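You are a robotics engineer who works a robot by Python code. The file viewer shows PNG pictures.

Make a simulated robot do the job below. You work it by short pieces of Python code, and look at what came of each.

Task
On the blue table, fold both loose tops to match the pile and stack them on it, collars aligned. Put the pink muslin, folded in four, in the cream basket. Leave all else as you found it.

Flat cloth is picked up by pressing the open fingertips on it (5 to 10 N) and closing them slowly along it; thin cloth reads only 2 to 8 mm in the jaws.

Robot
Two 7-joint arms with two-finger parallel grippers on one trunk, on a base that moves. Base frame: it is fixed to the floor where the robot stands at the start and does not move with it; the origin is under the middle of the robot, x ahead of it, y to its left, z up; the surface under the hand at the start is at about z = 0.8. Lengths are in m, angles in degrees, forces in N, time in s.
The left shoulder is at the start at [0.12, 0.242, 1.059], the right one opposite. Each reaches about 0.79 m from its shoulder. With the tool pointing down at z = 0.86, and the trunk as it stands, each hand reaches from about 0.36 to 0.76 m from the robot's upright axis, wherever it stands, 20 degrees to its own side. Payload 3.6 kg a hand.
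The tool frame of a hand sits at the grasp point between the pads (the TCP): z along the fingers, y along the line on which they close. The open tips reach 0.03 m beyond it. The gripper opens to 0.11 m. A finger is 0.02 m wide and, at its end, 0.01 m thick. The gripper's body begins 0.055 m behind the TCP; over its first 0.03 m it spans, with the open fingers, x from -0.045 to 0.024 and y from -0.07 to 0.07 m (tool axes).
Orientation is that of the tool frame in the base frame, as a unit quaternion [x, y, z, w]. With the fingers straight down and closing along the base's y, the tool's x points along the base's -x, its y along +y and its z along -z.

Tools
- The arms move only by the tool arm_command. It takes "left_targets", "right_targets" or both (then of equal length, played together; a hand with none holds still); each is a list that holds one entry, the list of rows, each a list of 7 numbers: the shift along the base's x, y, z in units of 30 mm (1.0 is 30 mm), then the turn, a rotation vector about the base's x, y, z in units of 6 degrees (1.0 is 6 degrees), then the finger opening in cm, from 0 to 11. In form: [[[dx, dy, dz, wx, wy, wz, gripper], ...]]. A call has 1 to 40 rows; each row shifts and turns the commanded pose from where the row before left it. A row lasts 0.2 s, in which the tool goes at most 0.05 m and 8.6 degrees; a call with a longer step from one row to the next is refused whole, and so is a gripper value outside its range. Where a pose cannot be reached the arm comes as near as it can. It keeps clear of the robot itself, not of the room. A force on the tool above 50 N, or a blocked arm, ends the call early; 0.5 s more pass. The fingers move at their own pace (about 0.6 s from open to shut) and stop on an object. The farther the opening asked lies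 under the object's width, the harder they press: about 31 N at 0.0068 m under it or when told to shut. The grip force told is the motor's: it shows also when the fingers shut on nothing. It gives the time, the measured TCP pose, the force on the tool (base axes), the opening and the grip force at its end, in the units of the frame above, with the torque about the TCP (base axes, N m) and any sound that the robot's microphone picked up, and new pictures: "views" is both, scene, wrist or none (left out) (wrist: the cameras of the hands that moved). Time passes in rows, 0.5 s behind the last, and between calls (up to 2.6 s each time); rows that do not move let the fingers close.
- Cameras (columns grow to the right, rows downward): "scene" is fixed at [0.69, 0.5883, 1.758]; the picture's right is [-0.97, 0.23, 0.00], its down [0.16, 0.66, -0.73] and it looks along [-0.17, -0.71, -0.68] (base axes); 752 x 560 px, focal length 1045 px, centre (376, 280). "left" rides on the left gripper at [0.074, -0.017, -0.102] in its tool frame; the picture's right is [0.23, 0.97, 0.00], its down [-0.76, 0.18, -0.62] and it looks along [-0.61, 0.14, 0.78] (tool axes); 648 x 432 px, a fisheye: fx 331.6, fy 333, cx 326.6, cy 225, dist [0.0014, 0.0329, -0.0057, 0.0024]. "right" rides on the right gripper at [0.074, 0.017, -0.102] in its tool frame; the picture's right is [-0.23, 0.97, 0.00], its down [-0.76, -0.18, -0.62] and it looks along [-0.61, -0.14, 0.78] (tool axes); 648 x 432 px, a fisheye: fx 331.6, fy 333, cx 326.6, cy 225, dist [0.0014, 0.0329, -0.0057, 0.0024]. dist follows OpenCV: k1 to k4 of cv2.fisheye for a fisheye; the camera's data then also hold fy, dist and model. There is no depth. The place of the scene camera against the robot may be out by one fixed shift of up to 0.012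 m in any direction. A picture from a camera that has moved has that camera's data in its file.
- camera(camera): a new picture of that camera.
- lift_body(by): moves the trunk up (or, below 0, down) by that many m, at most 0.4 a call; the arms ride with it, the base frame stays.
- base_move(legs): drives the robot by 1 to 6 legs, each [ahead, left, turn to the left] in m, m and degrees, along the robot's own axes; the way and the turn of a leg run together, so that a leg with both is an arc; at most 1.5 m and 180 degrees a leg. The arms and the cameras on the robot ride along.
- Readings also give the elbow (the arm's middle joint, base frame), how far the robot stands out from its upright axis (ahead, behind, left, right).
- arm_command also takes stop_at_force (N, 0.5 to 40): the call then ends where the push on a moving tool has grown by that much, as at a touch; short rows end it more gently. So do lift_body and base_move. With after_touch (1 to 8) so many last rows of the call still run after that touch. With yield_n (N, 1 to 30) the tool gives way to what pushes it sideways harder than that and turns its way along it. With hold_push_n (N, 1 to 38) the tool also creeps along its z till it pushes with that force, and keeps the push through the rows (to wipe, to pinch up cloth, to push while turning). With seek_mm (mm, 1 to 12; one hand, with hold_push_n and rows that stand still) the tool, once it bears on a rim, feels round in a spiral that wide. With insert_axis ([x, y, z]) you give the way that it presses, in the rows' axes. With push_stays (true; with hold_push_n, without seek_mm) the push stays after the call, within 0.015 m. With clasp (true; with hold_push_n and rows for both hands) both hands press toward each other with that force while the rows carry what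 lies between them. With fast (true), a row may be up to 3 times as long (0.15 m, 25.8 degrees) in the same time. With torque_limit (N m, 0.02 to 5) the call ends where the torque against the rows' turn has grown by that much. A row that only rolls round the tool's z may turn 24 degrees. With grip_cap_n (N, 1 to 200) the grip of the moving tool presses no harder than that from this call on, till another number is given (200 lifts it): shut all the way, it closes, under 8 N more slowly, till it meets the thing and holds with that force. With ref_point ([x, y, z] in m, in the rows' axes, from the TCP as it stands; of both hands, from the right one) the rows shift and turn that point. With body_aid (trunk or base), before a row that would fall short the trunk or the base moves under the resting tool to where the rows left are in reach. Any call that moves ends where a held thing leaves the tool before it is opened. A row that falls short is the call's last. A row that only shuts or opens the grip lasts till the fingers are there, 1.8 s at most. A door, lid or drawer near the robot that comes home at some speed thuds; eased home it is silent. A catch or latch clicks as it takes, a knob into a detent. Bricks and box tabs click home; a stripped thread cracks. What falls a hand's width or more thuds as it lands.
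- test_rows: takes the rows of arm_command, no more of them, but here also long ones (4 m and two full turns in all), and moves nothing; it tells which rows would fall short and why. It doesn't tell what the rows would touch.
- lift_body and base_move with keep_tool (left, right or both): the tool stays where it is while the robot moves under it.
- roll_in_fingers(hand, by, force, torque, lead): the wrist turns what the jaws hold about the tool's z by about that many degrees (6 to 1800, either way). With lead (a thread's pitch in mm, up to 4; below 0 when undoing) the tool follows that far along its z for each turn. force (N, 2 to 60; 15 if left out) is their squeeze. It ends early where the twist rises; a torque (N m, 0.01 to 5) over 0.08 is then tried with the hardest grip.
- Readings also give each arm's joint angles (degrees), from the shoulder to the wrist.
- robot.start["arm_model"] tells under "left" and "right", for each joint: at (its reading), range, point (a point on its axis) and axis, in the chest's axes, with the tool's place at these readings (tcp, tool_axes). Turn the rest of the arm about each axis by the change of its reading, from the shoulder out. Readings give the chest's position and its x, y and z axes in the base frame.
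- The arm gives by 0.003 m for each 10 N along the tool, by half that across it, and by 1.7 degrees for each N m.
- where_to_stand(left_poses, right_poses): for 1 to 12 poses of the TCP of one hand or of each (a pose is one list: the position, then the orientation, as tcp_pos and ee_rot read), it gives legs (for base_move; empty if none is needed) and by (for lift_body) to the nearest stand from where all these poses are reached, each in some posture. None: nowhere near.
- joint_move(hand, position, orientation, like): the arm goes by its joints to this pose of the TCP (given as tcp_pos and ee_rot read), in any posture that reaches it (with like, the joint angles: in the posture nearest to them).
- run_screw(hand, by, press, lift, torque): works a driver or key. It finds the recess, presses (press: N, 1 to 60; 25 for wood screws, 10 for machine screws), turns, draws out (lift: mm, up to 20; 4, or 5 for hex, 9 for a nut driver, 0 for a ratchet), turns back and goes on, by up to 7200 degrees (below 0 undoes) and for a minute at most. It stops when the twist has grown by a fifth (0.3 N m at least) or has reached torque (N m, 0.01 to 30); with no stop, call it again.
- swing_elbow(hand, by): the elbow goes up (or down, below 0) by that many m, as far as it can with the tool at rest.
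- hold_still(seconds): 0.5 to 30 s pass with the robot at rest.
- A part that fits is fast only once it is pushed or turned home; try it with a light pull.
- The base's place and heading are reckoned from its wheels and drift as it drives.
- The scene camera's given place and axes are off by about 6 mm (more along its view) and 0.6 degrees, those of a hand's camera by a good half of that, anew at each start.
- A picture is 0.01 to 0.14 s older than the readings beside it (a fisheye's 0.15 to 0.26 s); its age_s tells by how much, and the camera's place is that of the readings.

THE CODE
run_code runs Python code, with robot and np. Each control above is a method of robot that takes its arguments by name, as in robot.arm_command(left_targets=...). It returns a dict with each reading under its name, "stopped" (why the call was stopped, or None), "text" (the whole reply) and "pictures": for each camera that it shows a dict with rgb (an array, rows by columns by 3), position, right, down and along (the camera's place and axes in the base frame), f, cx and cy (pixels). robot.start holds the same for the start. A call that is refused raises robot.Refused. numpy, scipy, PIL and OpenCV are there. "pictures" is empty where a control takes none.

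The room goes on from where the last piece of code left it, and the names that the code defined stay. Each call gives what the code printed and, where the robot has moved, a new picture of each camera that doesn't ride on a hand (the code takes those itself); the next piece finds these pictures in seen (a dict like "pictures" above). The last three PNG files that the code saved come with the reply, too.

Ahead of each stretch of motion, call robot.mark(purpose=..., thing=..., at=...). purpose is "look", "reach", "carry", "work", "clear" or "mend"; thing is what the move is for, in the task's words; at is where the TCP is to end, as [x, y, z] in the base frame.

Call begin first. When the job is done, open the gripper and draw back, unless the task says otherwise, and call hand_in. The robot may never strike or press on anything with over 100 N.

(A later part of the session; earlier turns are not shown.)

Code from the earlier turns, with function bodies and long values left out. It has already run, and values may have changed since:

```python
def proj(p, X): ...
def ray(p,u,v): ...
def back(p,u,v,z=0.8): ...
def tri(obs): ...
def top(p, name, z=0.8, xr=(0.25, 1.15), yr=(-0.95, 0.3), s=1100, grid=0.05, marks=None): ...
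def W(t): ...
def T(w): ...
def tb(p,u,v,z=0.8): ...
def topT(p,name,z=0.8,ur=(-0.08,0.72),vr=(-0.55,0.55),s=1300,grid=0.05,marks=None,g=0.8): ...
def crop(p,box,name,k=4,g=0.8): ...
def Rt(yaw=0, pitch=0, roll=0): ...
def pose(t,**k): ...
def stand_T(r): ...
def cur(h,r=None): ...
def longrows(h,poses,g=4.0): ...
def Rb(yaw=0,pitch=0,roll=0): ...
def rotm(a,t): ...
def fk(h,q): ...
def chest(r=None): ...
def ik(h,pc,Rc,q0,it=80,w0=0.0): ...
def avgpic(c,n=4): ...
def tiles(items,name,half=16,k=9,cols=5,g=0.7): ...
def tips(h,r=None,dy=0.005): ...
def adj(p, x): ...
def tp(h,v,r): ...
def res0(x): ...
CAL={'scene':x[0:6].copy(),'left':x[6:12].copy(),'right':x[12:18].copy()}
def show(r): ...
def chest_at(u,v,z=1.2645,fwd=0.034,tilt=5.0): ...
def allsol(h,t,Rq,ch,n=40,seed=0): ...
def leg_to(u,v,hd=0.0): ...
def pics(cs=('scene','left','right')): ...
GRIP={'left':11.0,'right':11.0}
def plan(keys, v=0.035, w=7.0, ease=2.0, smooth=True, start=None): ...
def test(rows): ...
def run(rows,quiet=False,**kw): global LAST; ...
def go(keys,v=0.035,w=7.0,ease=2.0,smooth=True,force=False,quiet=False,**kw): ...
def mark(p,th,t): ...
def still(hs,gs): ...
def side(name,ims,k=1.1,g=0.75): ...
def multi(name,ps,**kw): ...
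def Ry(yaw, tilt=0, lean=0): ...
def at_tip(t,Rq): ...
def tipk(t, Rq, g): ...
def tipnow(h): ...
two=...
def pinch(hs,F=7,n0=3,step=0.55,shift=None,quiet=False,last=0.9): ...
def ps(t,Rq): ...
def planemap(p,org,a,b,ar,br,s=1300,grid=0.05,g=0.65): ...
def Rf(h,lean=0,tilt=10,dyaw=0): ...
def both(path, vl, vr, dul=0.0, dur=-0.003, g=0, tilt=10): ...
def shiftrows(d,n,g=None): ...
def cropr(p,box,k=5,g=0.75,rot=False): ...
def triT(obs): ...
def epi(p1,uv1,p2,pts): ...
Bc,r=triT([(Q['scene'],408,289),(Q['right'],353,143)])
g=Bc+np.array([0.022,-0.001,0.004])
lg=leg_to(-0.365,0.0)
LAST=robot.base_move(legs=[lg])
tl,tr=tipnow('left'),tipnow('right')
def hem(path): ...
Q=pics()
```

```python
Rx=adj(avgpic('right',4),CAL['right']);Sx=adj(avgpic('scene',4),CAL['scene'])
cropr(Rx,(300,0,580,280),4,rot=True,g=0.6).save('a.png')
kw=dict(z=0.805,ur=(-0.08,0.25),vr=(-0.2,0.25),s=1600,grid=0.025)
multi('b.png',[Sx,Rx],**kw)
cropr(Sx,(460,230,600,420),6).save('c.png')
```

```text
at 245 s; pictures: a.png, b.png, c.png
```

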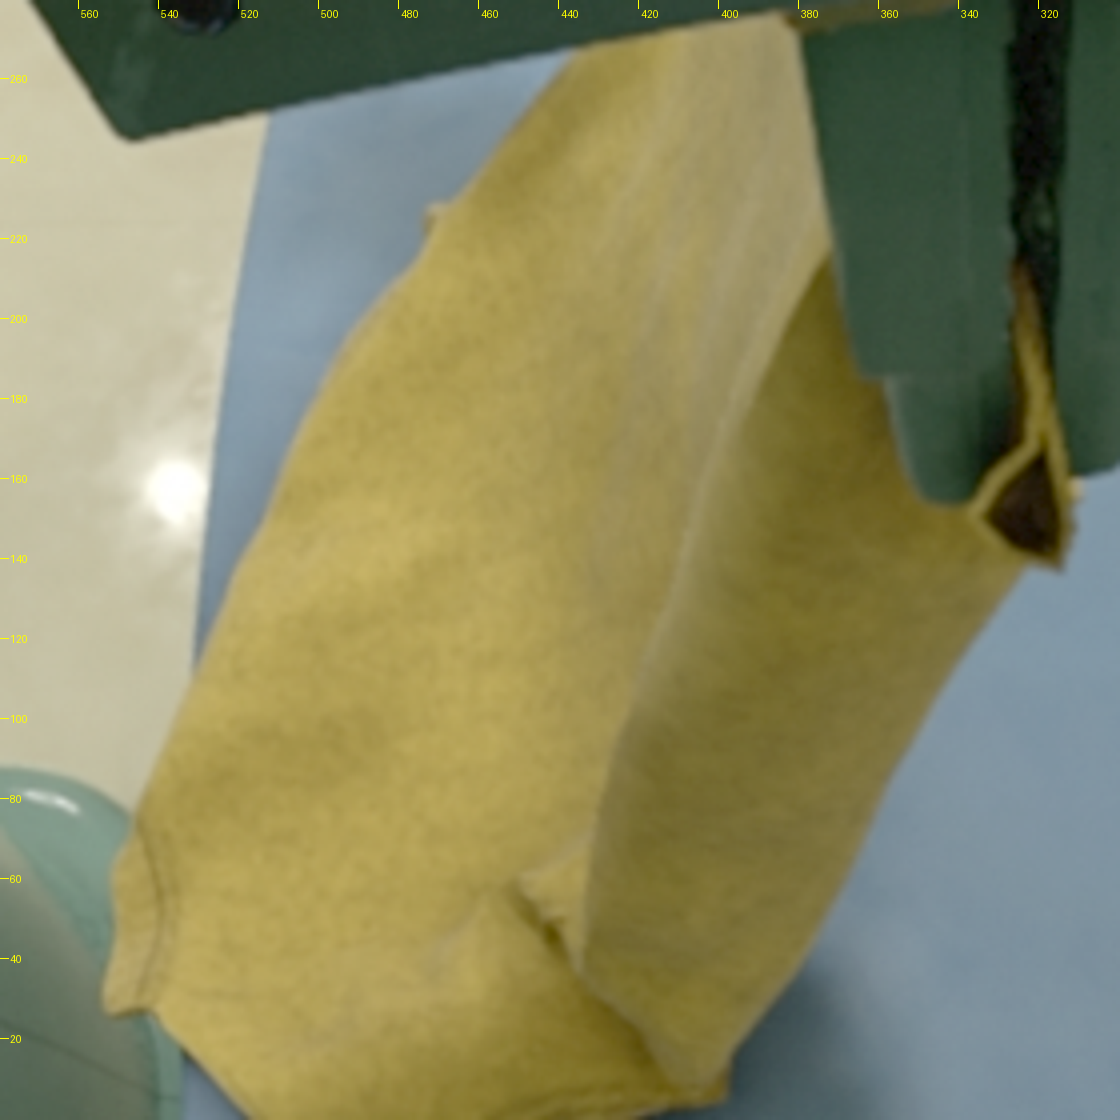

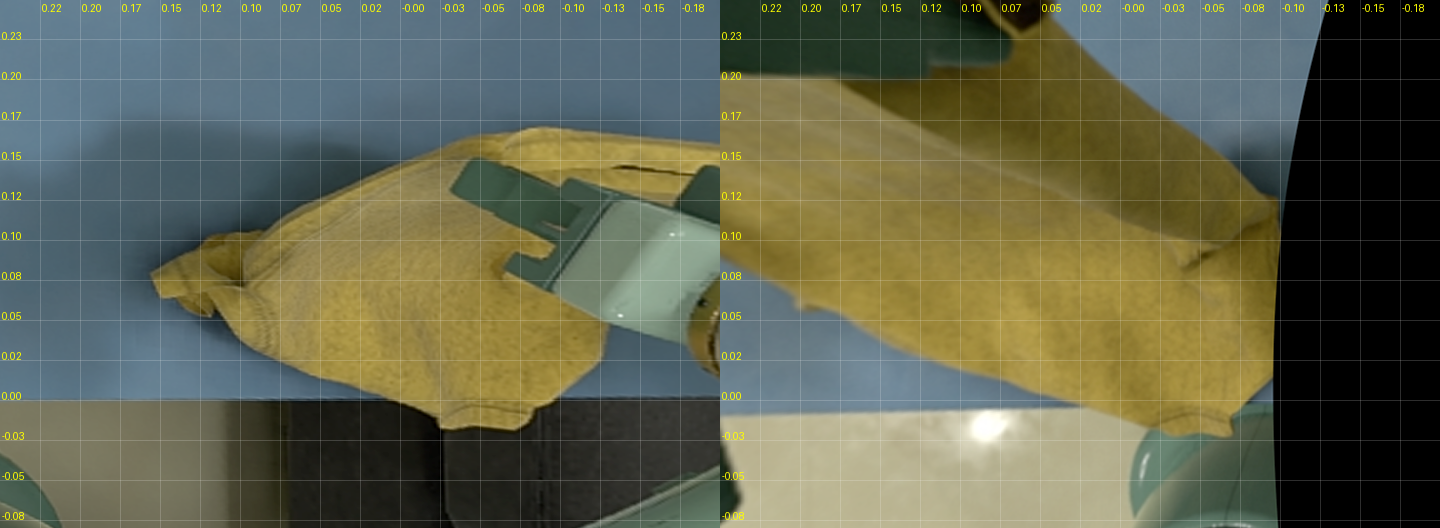

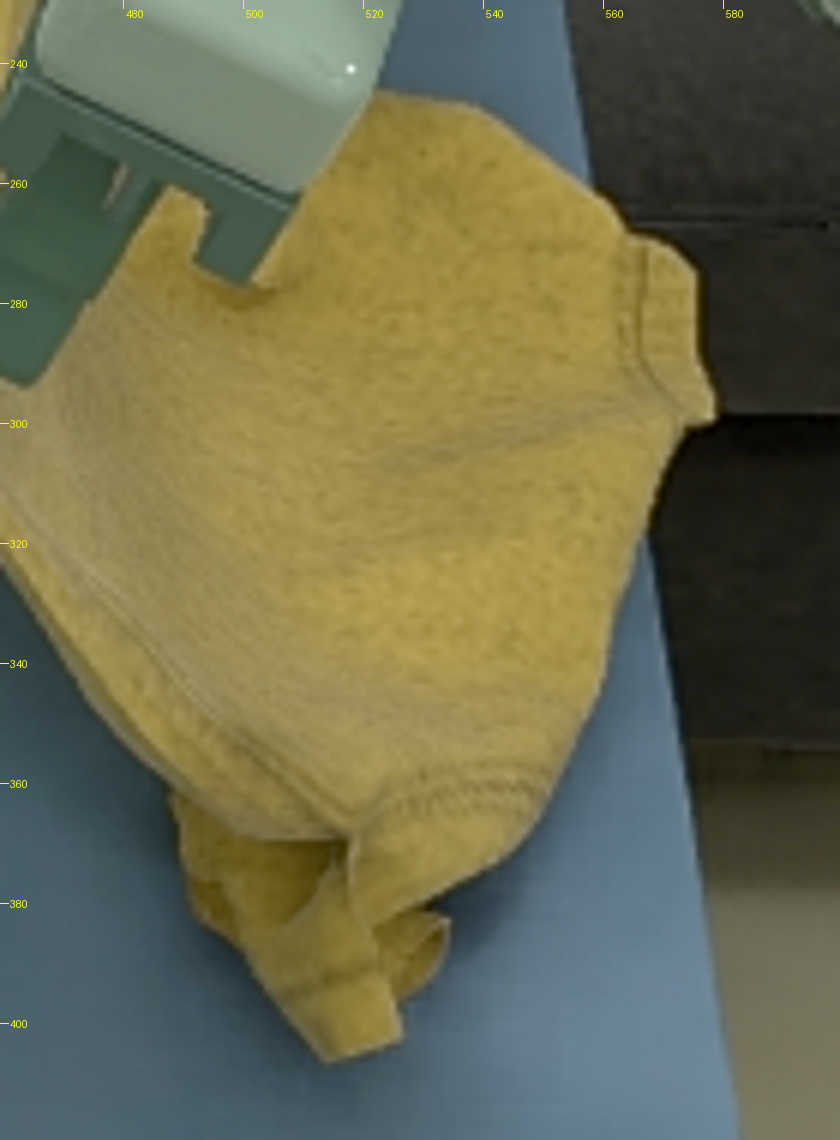

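```python
go(hem([(0.225,0.075,0.975,17,13)]),v=0.022,quiet=True)
lg=leg_to(-0.183,0.05);print(lg)
LAST=robot.base_move(legs=[lg],keep_tool='both');show(LAST)
go(hem([(0.30,0.08,0.905,14,10),(0.355,0.075,0.85,12,8),(0.385,0.066,0.818,10,8)]),v=0.02)
Q=pics();side('a.png',[Q['left'],Q['right']])
topT(Q['scene'],'b.png',z=0.805,ur=(-0.05,0.45),vr=(-0.25,0.35),s=2000)
```

```text
test 6 rows (x1): every row is in reach
[0.17980023293867592, 0.05089460965140606, 0.29999999999999893]
left T [0.2128 0.2036 1.0039] zax [ 0.29 -0.07 -0.96] yax [ 0.25  0.97 -0.  ] w 0.002 gf 13.9 F [-0.7 -0.3 -0.3] q [76.2, 46.7, -85.3, 128.7, 90.0, -101.4, 98.8] elb [0.09 0.5  1.19]
right T [ 0.212  -0.0549  1.0045] zax [ 0.22  0.09 -0.97] yax [-0.97  0.02 -0.22] w 0.0029 gf 8.8 F [ 0.5 -0.2  0.1] q [54.5, 31.0, -60.1, 123.6, 99.6, -131.9, 33.0] elb [ 0.09 -0.33  1.09]
base [-0.189   0.0484] 0.2 chest [-0.1554  0.0488  1.264 ] 5.0 out [0.44, 0.33, 0.51, 0.45] t 251.0 stopped None
test 14 rows (x1): every row is in reach
left T [0.3803 0.1946 0.847 ] zax [ 0.17 -0.05 -0.98] yax [ 0.26  0.97 -0.  ] w 0.002 gf 14.6 F [-0.7 -0.3 -0.1] q [65.4, 20.4, -81.4, 62.9, 83.6, -79.0, 52.0] elb [0.13 0.37 1.12]
right T [ 0.3776 -0.0633  0.8479] zax [ 0.14  0.09 -0.99] yax [-0.99  0.01 -0.14] w 0.0029 gf 7.8 F [0.  0.  0.4] q [52.3, 11.5, -52.2, 60.6, 69.5, -94.4, -25.8] elb [ 0.11 -0.23  1.07]
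base [-0.189   0.0484] 0.2 chest [-0.1552  0.049   1.2641] 5.0 out [0.62, 0.33, 0.39, 0.36] t 254.4 stopped None
  > left joints allow a turn about the tool's z of: [220.0, -120.0]
  > right joints allow a turn about the tool's z of: [220.0, -150.0]
at 254 s; pictures: scene, a.png, b.png
```

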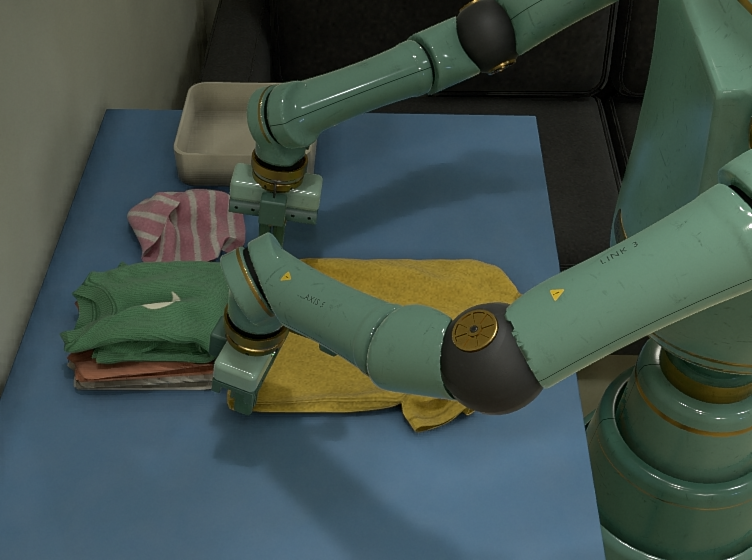

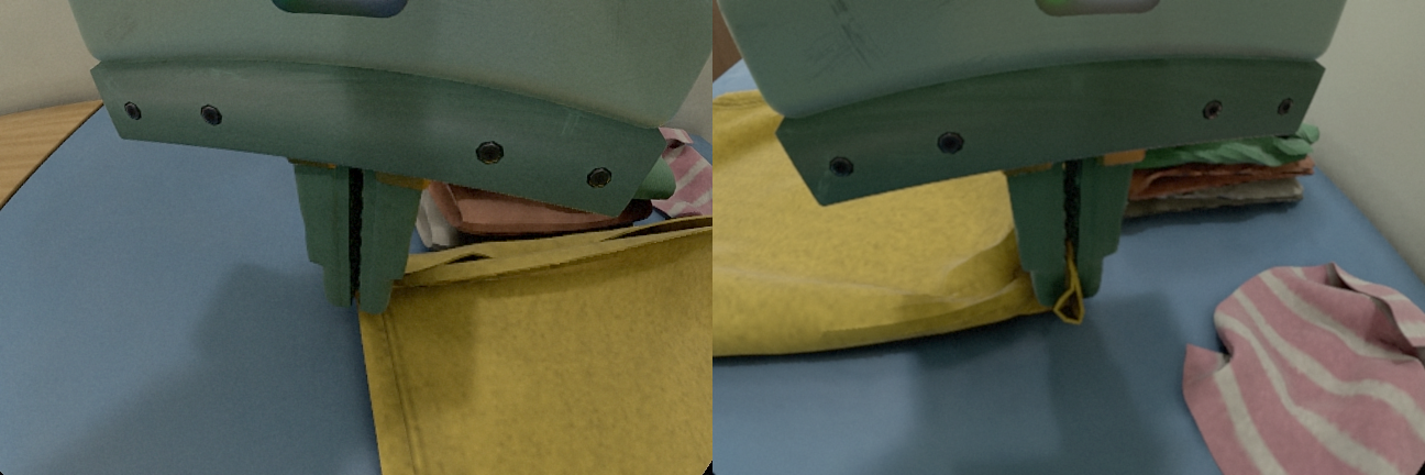

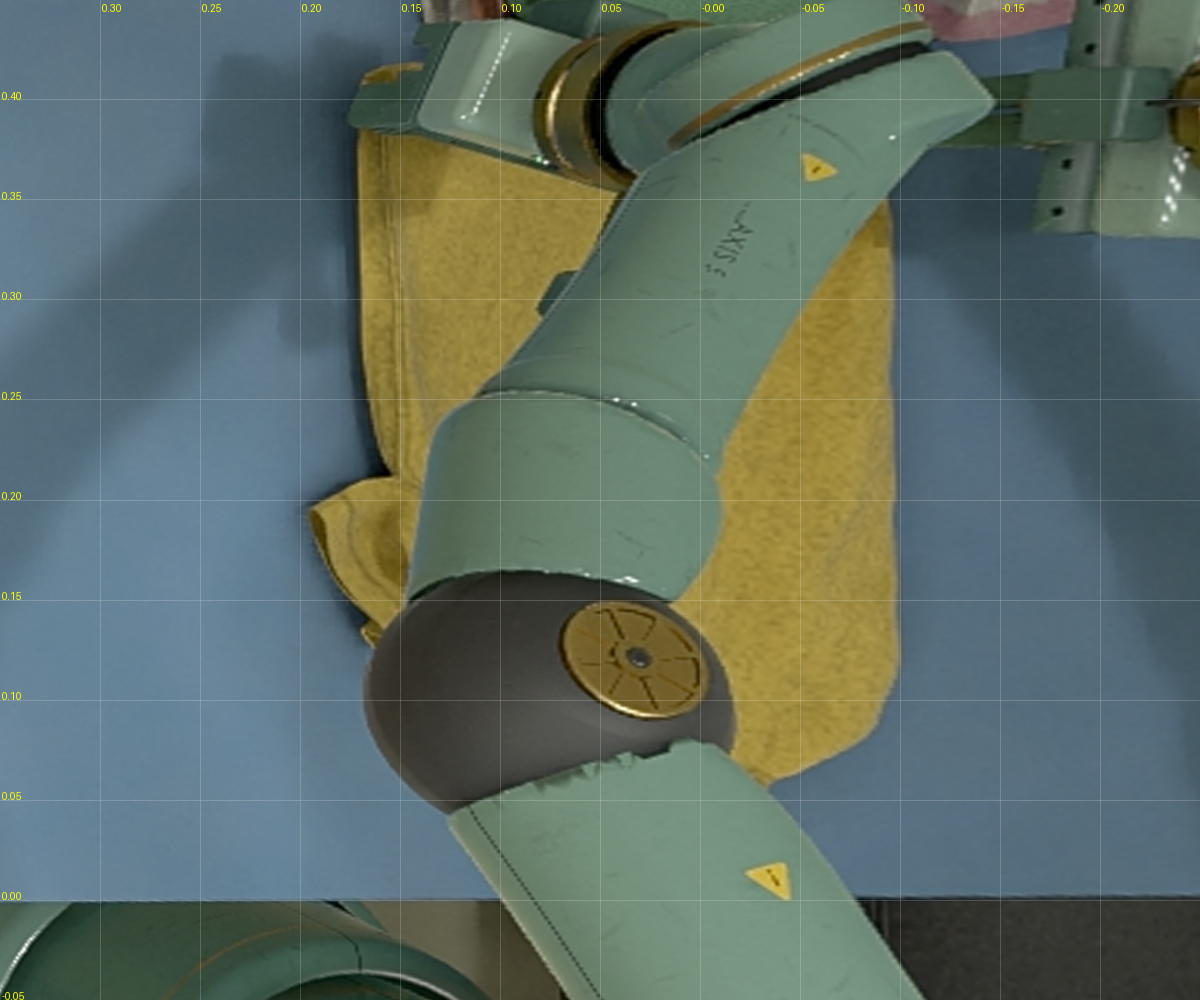

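```python
mark('clear','yellow top',[0.38,0.2,0.9])
tl,tr=tipnow('left'),tipnow('right')
run(plan({'left':[tipk(tl+[-0.004,0.003,-0.003],Ry(-15,10),2.2),tipk(tl+[-0.004,0.008,0.045],Ry(-15,10),2.6)],'right':[tipk(tr+[0,-0.002,-0.003],Ry(90,5,-8),2.2),tipk(tr+[0,-0.012,0.045],Ry(90,5,-8),2.6)]},v=[0.003,0.02],ease=0.5),quiet=True)
mark('reach','yellow top',[0.15,0.2,0.83])
go({'left':[tipk([0.31,0.21,0.95],Ry(-45,8),3),tipk([0.19,0.23,1.02],Ry(-85,5),3.2)],'right':[tipk([0.31,-0.10,0.95],Ry(90,5,-4),3),tipk([0.17,-0.14,1.02],Ry(90,5),3.2)]},v=0.04,w=8)
Q=pics();side('a.png',[Q['left'],Q['right']])
kw=dict(z=0.805,ur=(-0.02,0.45),vr=(-0.17,0.25),s=1700,grid=0.025)
multi('b.png',[Q['left'],Q['right']],**kw)
topT(Q['scene'],'c.png',**kw)
```

```text
test 11 rows (x1): every row is in reach
left T [0.1898 0.2331 1.0501] zax [ 0.01 -0.09 -1.  ] yax [1.   0.09 0.  ] w 0.0322 gf 0.1 F [-0.4  0.1  0. ] q [81.1, 51.0, -78.6, 125.6, 119.7, -110.3, 24.0] elb [0.08 0.52 1.22]
right T [ 0.1707 -0.1429  1.05  ] zax [ 0.    0.09 -1.  ] yax [-1.  0. -0.] w 0.0319 gf 0.1 F [0.2 0.1 0.4] q [62.6, 49.8, -57.5, 129.9, 126.0, -129.1, 29.4] elb [ 0.06 -0.41  1.16]
base [-0.189   0.0484] 0.2 chest [-0.1552  0.0489  1.2641] 5.0 out [0.43, 0.33, 0.53, 0.54] t 258.8 stopped None
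  > left joints allow a turn about the tool's z of: [220.0, -160.0]
  > right joints allow a turn about the tool's z of: [150.0, -220.0]
at 259 s; pictures: scene, a.png, b.png, c.png
```

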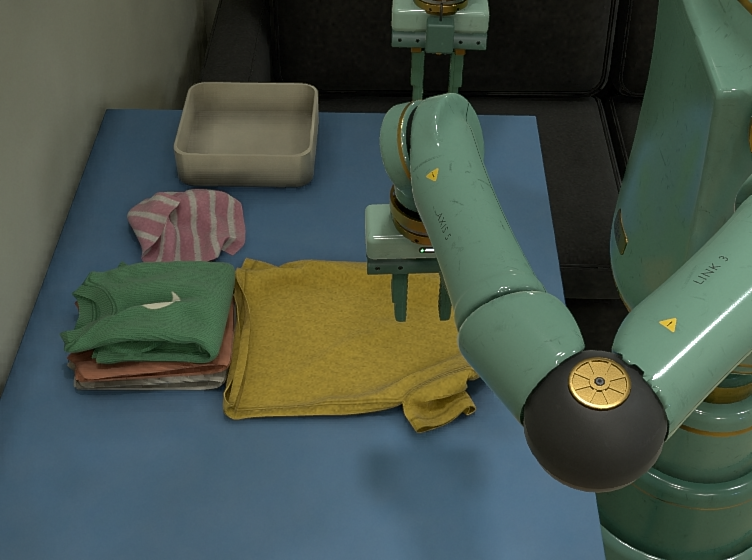

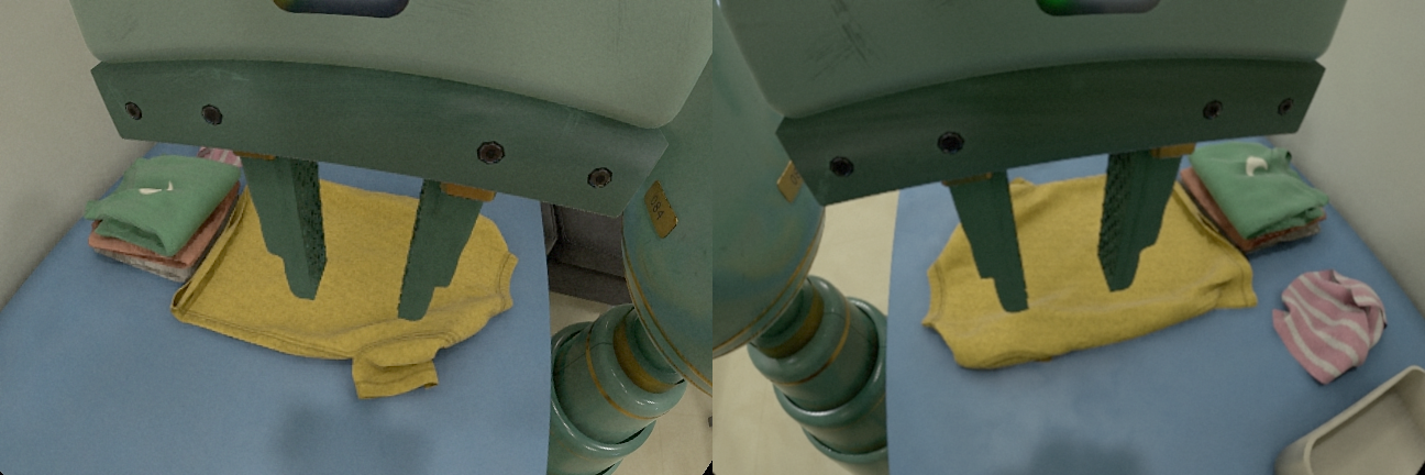

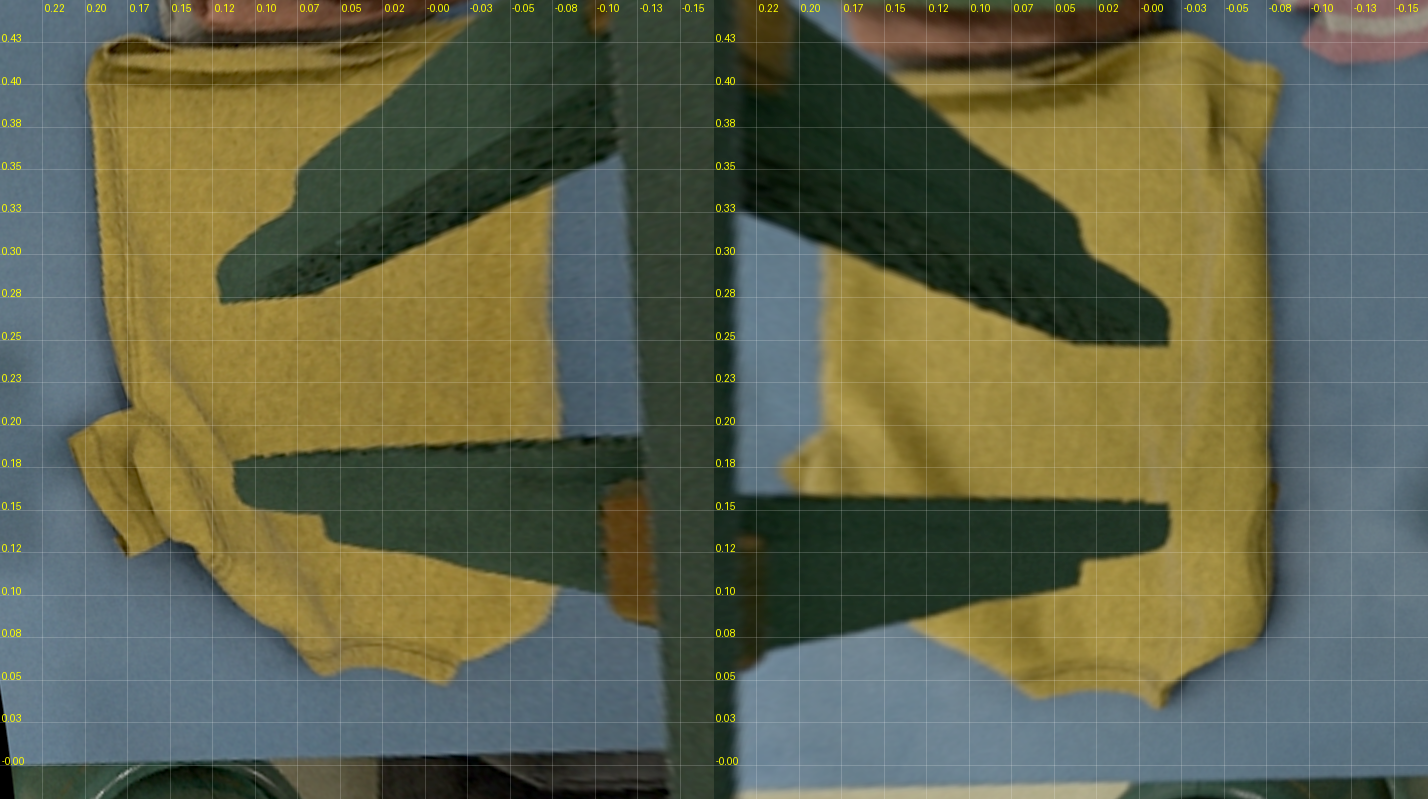

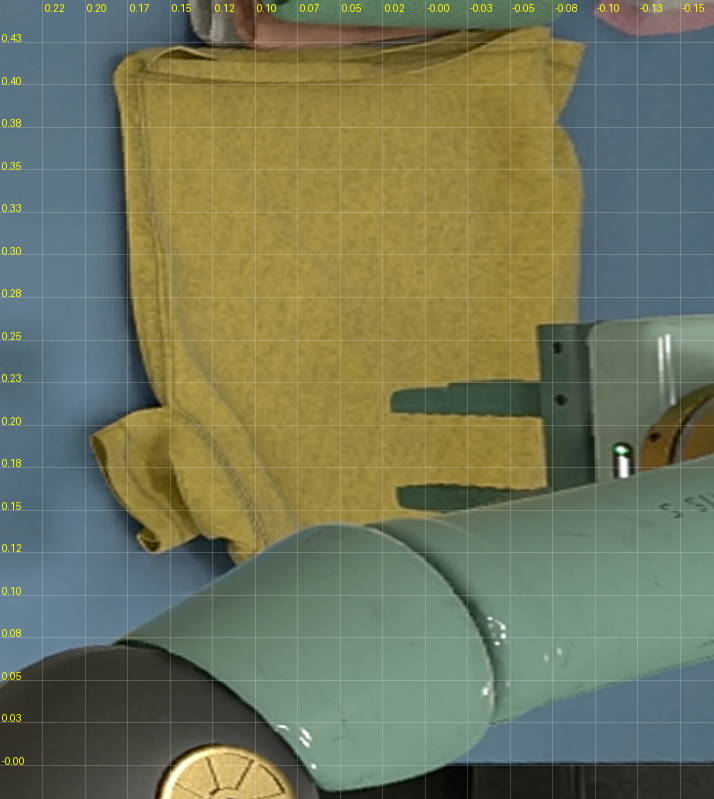

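```python
mark('reach','yellow top',[0.16,0.182,0.835])
go({'left':[tipk([0.162,0.19,0.87],Ry(-68),2.2),tipk([0.160,0.183,0.812],Ry(-68),2.2)],'right':[tipk([0.09,-0.03,0.87],Ry(90),1.5),tipk([0.083,-0.018,0.812],Ry(90),1.5)]},v=0.035,quiet=True)
mark('work','yellow top',[0.09,0.243,0.83])
rows=shiftrows({'left':[-0.072,0.06,0],'right':[-0.046,0.022,0]},9)
for h in rows: rows[h]=[[0,0,0,0,0,0,GRIP[h]]]*4+rows[h]
test({h:[[*r[:2],r[2]-(0.1 if i<3 else 0),*r[3:]] for i,r in enumerate(rows[h])] for h in rows})
run(rows,hold_push_n=4)
Q=pics();side('a.png',[Q['left'],Q['right']])
kw=dict(z=0.805,ur=(-0.05,0.45),vr=(-0.17,0.3),s=1700,grid=0.025)
topT(Q['scene'],'c.png',**kw)
```

```text
test 10 rows (x1): every row is in reach
test 13 rows (x1): every row is in reach
left T [0.0885 0.2425 0.8288] zax [ 0. -0. -1.] yax [0.93 0.37 0.  ] w 0.0223 gf 0.7 F [ 1.7 -0.7  3.5] q [50.5, 49.8, -93.3, 123.8, 71.5, -91.6, 39.2] elb [0.02 0.51 1.1 ]
right T [0.0372 0.0051 0.8323] zax [-0.  0. -1.] yax [-1.  0.  0.] w 0.0148 gf 0.1 F [ 1.3 -0.3  5. ] q [31.8, 22.0, -81.1, 119.0, 73.7, -124.1, 39.9] elb [ 0.   -0.28  1.  ]
base [-0.189   0.0484] 0.2 chest [-0.1556  0.0488  1.2644] 5.0 out [0.34, 0.33, 0.52, 0.39] t 264.2 stopped None
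  > left joints allow a turn about the tool's z of: [230.0, -140.0]
  > right joints allow a turn about the tool's z of: [170.0, -220.0]
at 264 s; pictures: scene, a.png, c.png
```

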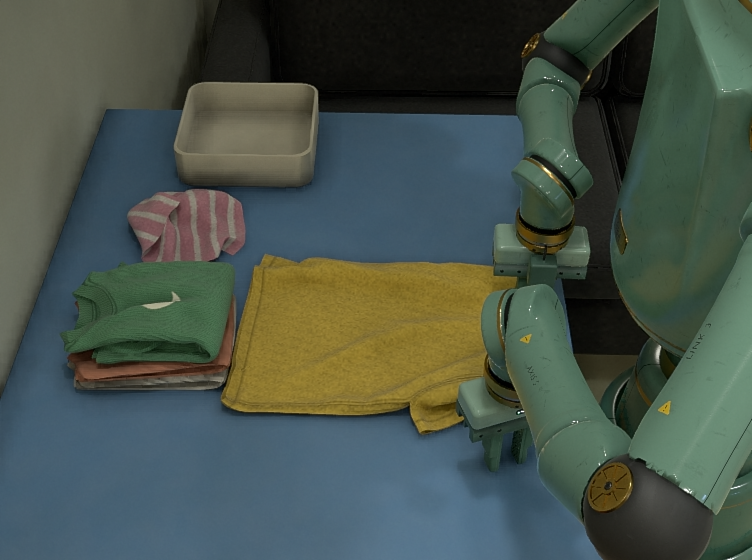

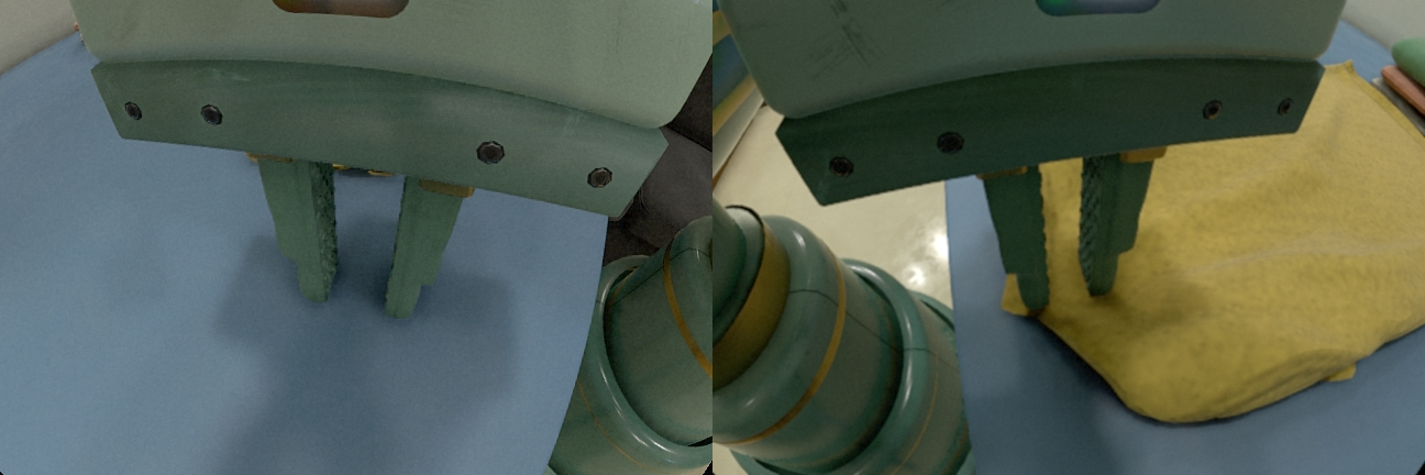

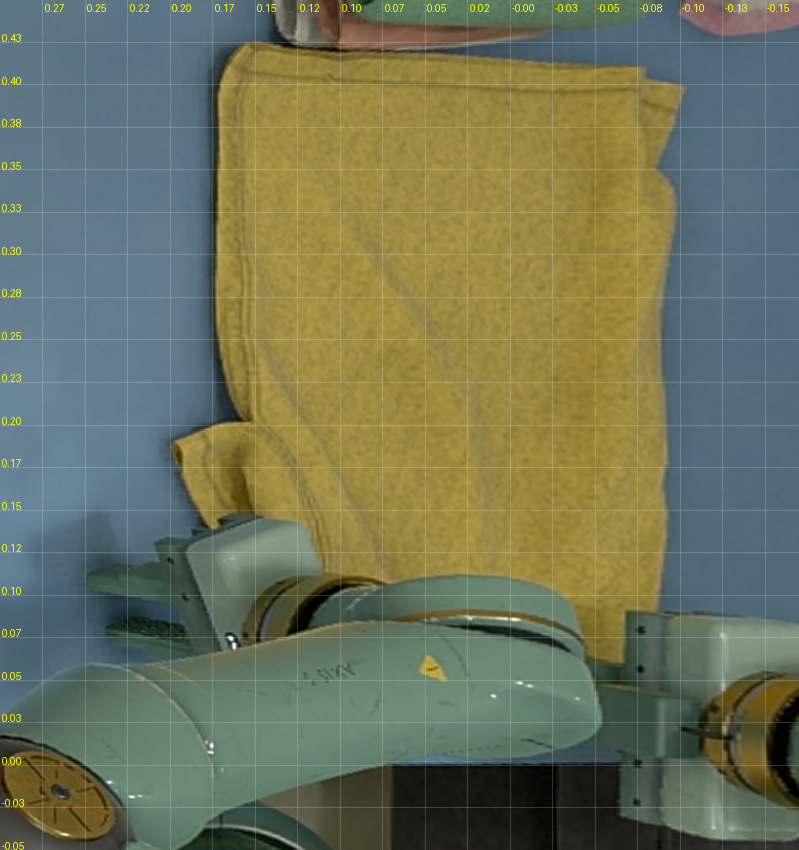

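```python
import inspect
Q=pics()
print(Q.keys())
```

```text
dict_keys(['scene', 'left', 'right'])
at 264 s; pictures: none, as the robot has not moved
```

```python
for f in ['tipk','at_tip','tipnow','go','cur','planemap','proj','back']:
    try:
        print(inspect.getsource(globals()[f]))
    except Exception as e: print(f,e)
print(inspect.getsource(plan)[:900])
show(LAST)
topT(Q['scene'],'a.png',ur=(-0.08,0.68),vr=(-0.5,0.36),s=1300)
crop(Q['scene'],(0,0,752,560),'b.png',k=2)
side('c.png',[Q['left'],Q['right']])
```

```text
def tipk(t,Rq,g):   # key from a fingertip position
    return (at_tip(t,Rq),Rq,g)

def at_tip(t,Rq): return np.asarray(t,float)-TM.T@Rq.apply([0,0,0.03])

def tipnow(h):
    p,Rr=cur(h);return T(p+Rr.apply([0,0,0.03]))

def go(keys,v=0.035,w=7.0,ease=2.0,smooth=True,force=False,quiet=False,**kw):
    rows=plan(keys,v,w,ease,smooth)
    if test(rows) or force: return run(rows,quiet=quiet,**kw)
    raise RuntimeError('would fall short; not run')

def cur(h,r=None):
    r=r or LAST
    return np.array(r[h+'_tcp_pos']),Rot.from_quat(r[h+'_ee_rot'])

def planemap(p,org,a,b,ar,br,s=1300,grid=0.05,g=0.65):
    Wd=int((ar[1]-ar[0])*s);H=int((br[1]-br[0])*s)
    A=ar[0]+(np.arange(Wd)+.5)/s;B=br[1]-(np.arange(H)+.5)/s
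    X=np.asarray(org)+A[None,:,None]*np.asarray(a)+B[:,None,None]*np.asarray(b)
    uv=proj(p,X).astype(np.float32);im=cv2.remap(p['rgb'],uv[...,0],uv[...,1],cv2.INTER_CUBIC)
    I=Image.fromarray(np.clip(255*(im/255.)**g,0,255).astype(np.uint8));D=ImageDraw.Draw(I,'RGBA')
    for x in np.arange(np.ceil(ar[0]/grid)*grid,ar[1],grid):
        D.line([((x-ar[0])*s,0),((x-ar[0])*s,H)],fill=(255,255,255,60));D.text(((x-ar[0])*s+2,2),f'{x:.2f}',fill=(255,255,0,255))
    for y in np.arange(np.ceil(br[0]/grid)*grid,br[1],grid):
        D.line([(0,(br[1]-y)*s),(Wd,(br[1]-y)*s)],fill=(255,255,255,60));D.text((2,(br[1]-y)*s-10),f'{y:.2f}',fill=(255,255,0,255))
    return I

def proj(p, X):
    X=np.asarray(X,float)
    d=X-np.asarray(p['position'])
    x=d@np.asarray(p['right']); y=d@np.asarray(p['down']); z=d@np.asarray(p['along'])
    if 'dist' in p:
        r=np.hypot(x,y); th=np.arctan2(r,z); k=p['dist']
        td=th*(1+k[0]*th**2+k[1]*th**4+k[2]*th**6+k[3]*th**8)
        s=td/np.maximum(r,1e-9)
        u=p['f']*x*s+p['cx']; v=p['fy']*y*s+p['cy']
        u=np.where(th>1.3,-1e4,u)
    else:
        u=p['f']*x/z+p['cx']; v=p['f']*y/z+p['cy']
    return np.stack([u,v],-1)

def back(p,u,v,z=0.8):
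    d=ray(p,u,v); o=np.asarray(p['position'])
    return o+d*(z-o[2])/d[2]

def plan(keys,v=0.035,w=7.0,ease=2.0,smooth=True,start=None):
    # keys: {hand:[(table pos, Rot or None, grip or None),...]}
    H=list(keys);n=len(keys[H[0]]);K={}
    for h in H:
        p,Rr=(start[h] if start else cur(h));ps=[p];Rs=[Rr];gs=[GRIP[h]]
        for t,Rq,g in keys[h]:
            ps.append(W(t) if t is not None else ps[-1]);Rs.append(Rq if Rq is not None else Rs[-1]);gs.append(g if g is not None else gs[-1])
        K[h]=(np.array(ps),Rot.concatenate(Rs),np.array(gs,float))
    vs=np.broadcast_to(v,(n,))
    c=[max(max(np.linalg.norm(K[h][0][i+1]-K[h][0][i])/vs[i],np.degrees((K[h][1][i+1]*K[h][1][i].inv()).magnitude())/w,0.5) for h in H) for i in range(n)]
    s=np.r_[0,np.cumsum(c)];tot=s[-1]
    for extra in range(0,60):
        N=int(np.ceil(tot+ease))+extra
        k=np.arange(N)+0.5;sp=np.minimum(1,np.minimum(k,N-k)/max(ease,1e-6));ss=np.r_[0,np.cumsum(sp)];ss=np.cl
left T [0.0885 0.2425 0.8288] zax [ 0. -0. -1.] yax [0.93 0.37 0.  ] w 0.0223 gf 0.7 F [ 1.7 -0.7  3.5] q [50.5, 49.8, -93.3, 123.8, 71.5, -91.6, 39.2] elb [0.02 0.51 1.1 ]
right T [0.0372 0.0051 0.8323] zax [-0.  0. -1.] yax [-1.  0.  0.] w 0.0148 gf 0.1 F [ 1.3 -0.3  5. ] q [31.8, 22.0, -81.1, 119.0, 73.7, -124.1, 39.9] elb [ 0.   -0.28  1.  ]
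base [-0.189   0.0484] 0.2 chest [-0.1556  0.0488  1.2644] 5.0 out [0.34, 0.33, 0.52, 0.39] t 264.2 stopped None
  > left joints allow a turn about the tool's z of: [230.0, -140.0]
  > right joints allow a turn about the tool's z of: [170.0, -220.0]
at 264 s; pictures: a.png, b.png, c.png
```

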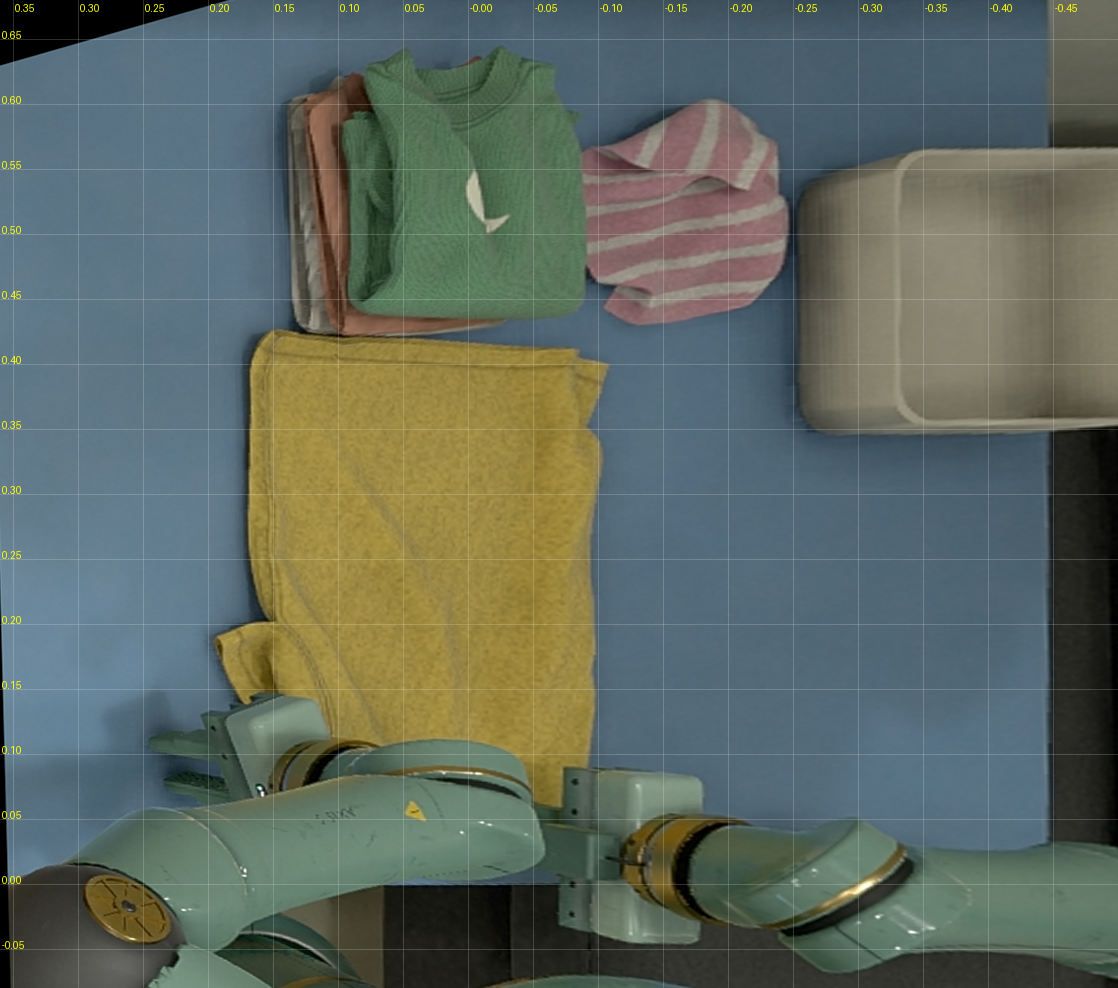

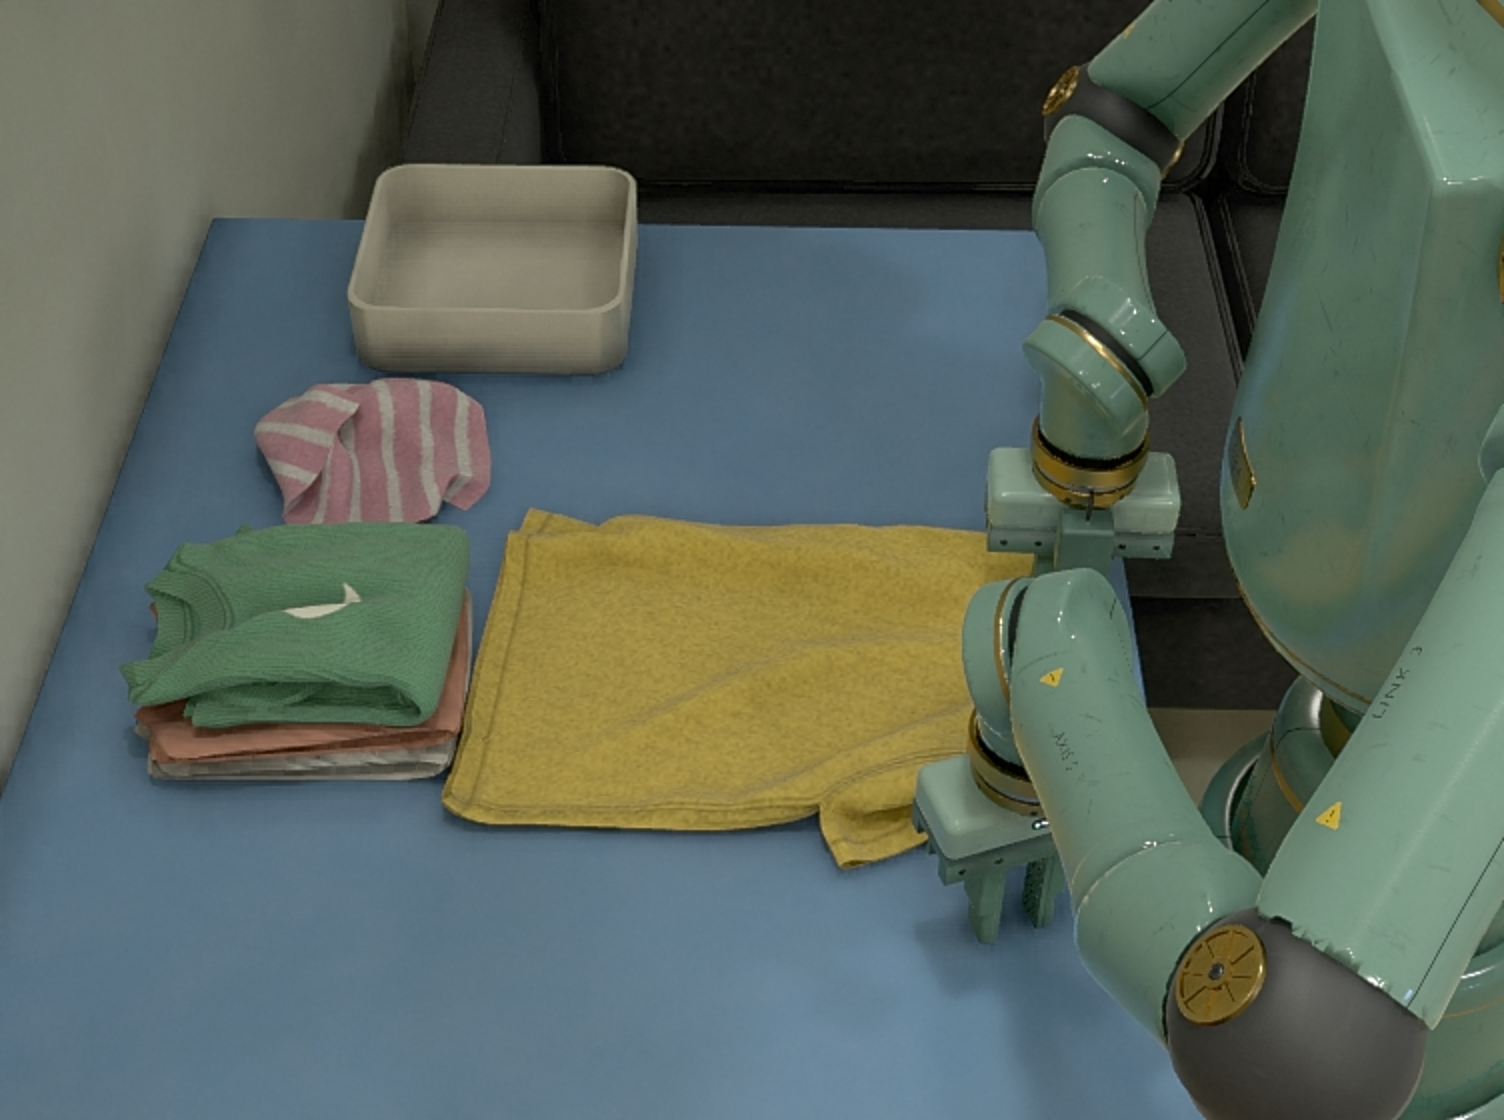

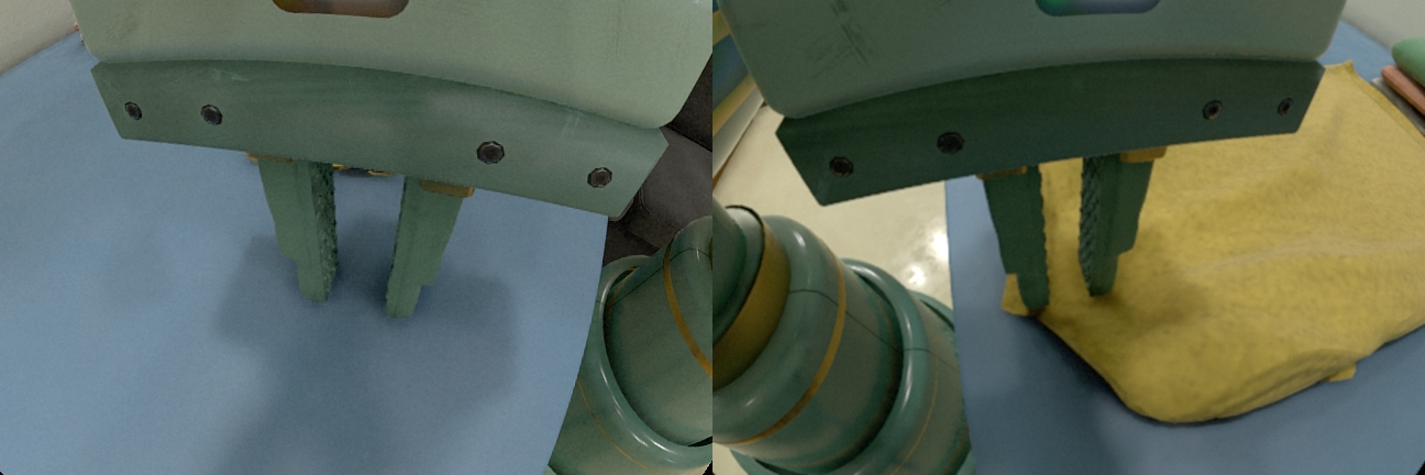

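```python
mark('reach','yellow top: left sleeve',[0.13,0.185,0.885])
keys={'left':[tipk([0.092,0.238,0.83],Ry(-58),2.6),tipk([0.11,0.21,0.862],Ry(-15),3.0),tipk([0.128,0.188,0.855],Ry(20),3.0)]}
go(keys,v=0.03,w=8)
Q=pics()
multi('a.png',[Q['scene'],Q['left']],ur=(-0.04,0.30),vr=(-0.05,0.30),s=2100)
side('c.png',[Q['left'],Q['right']])
```

```text
test 14 rows (x1): every row is in reach
left T [0.1273 0.1884 0.8837] zax [-0. -0. -1.] yax [-0.35  0.94 -0.  ] w 0.0284 gf 0.1 F [-0.4  0.3  0. ] q [57.6, 40.2, -88.1, 122.6, 87.0, -104.7, 136.1] elb [0.07 0.47 1.11]
right T [0.0372 0.0053 0.8323] zax [-0.  0. -1.] yax [-1.  0.  0.] w 0.0148 gf 0.0 F [ 1.  -0.4  4.5] q [31.8, 22.0, -81.1, 119.0, 73.8, -124.1, 39.9] elb [ 0.   -0.28  1.  ]
base [-0.189   0.0484] 0.2 chest [-0.1555  0.0489  1.2643] 5.0 out [0.37, 0.33, 0.48, 0.39] t 267.5 stopped None
  > left joints allow a turn about the tool's z of: [310.0, -30.0]
at 267 s; pictures: scene, a.png, c.png
```

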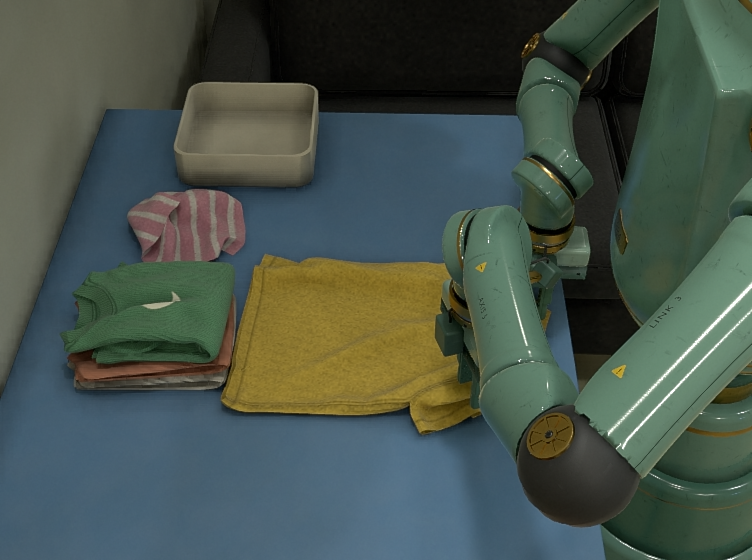

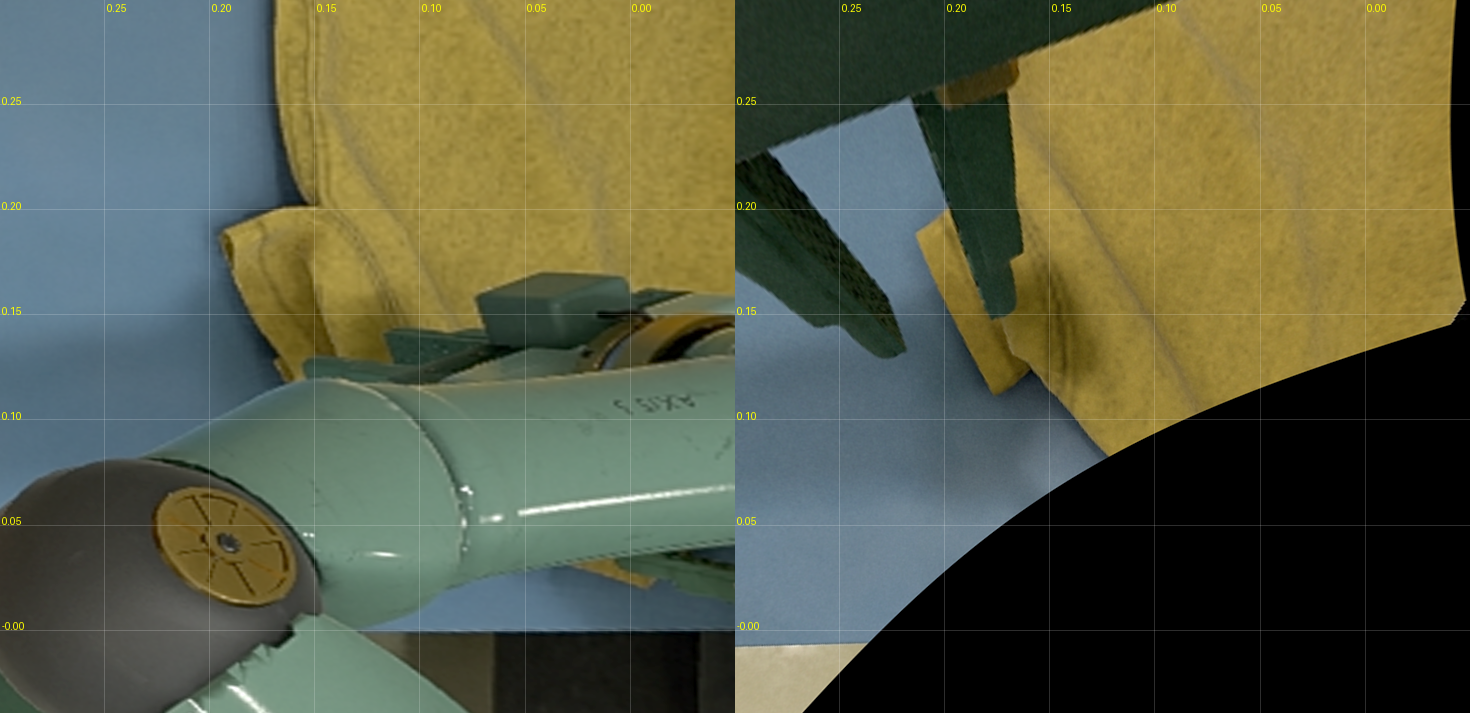

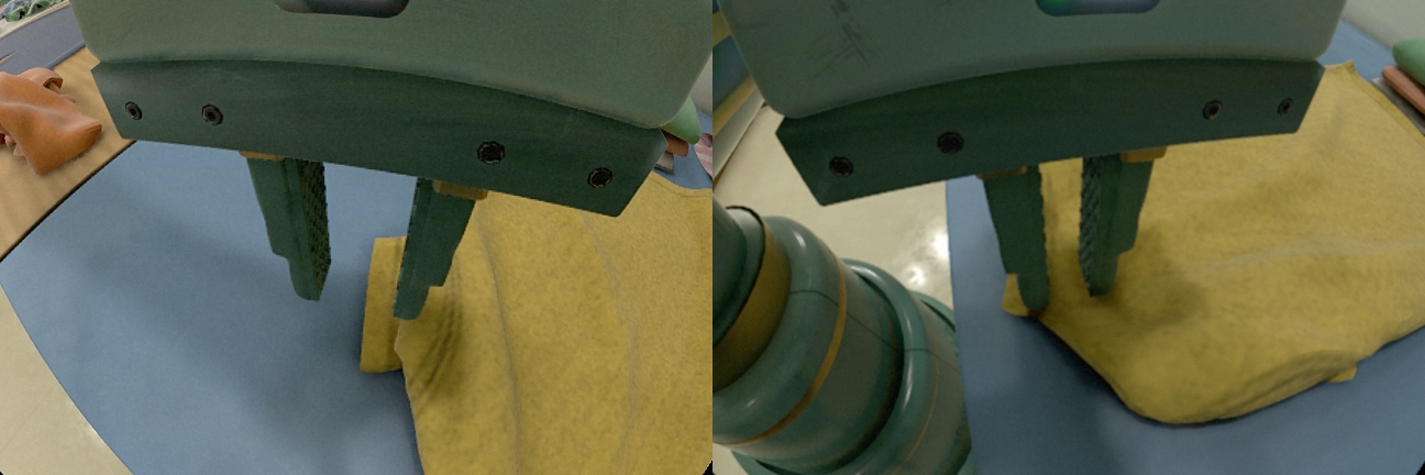

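```python
A=cropr(Q['left'],(230,60,380,250),k=5,rot=True);B=cropr(Q['scene'],(385,340,505,450),k=8)
two('a.png',A,B)
for px in [(320,93),(310,215),(290,95)]:
    print(px,tb(Q['left'],*px,0.803))
```

```text
(320, 93) [0.1103 0.1759 0.803 ]
(310, 215) [0.1851 0.2155 0.803 ]
(290, 95) [0.1202 0.1624 0.803 ]
at 267 s; pictures: a.png
```

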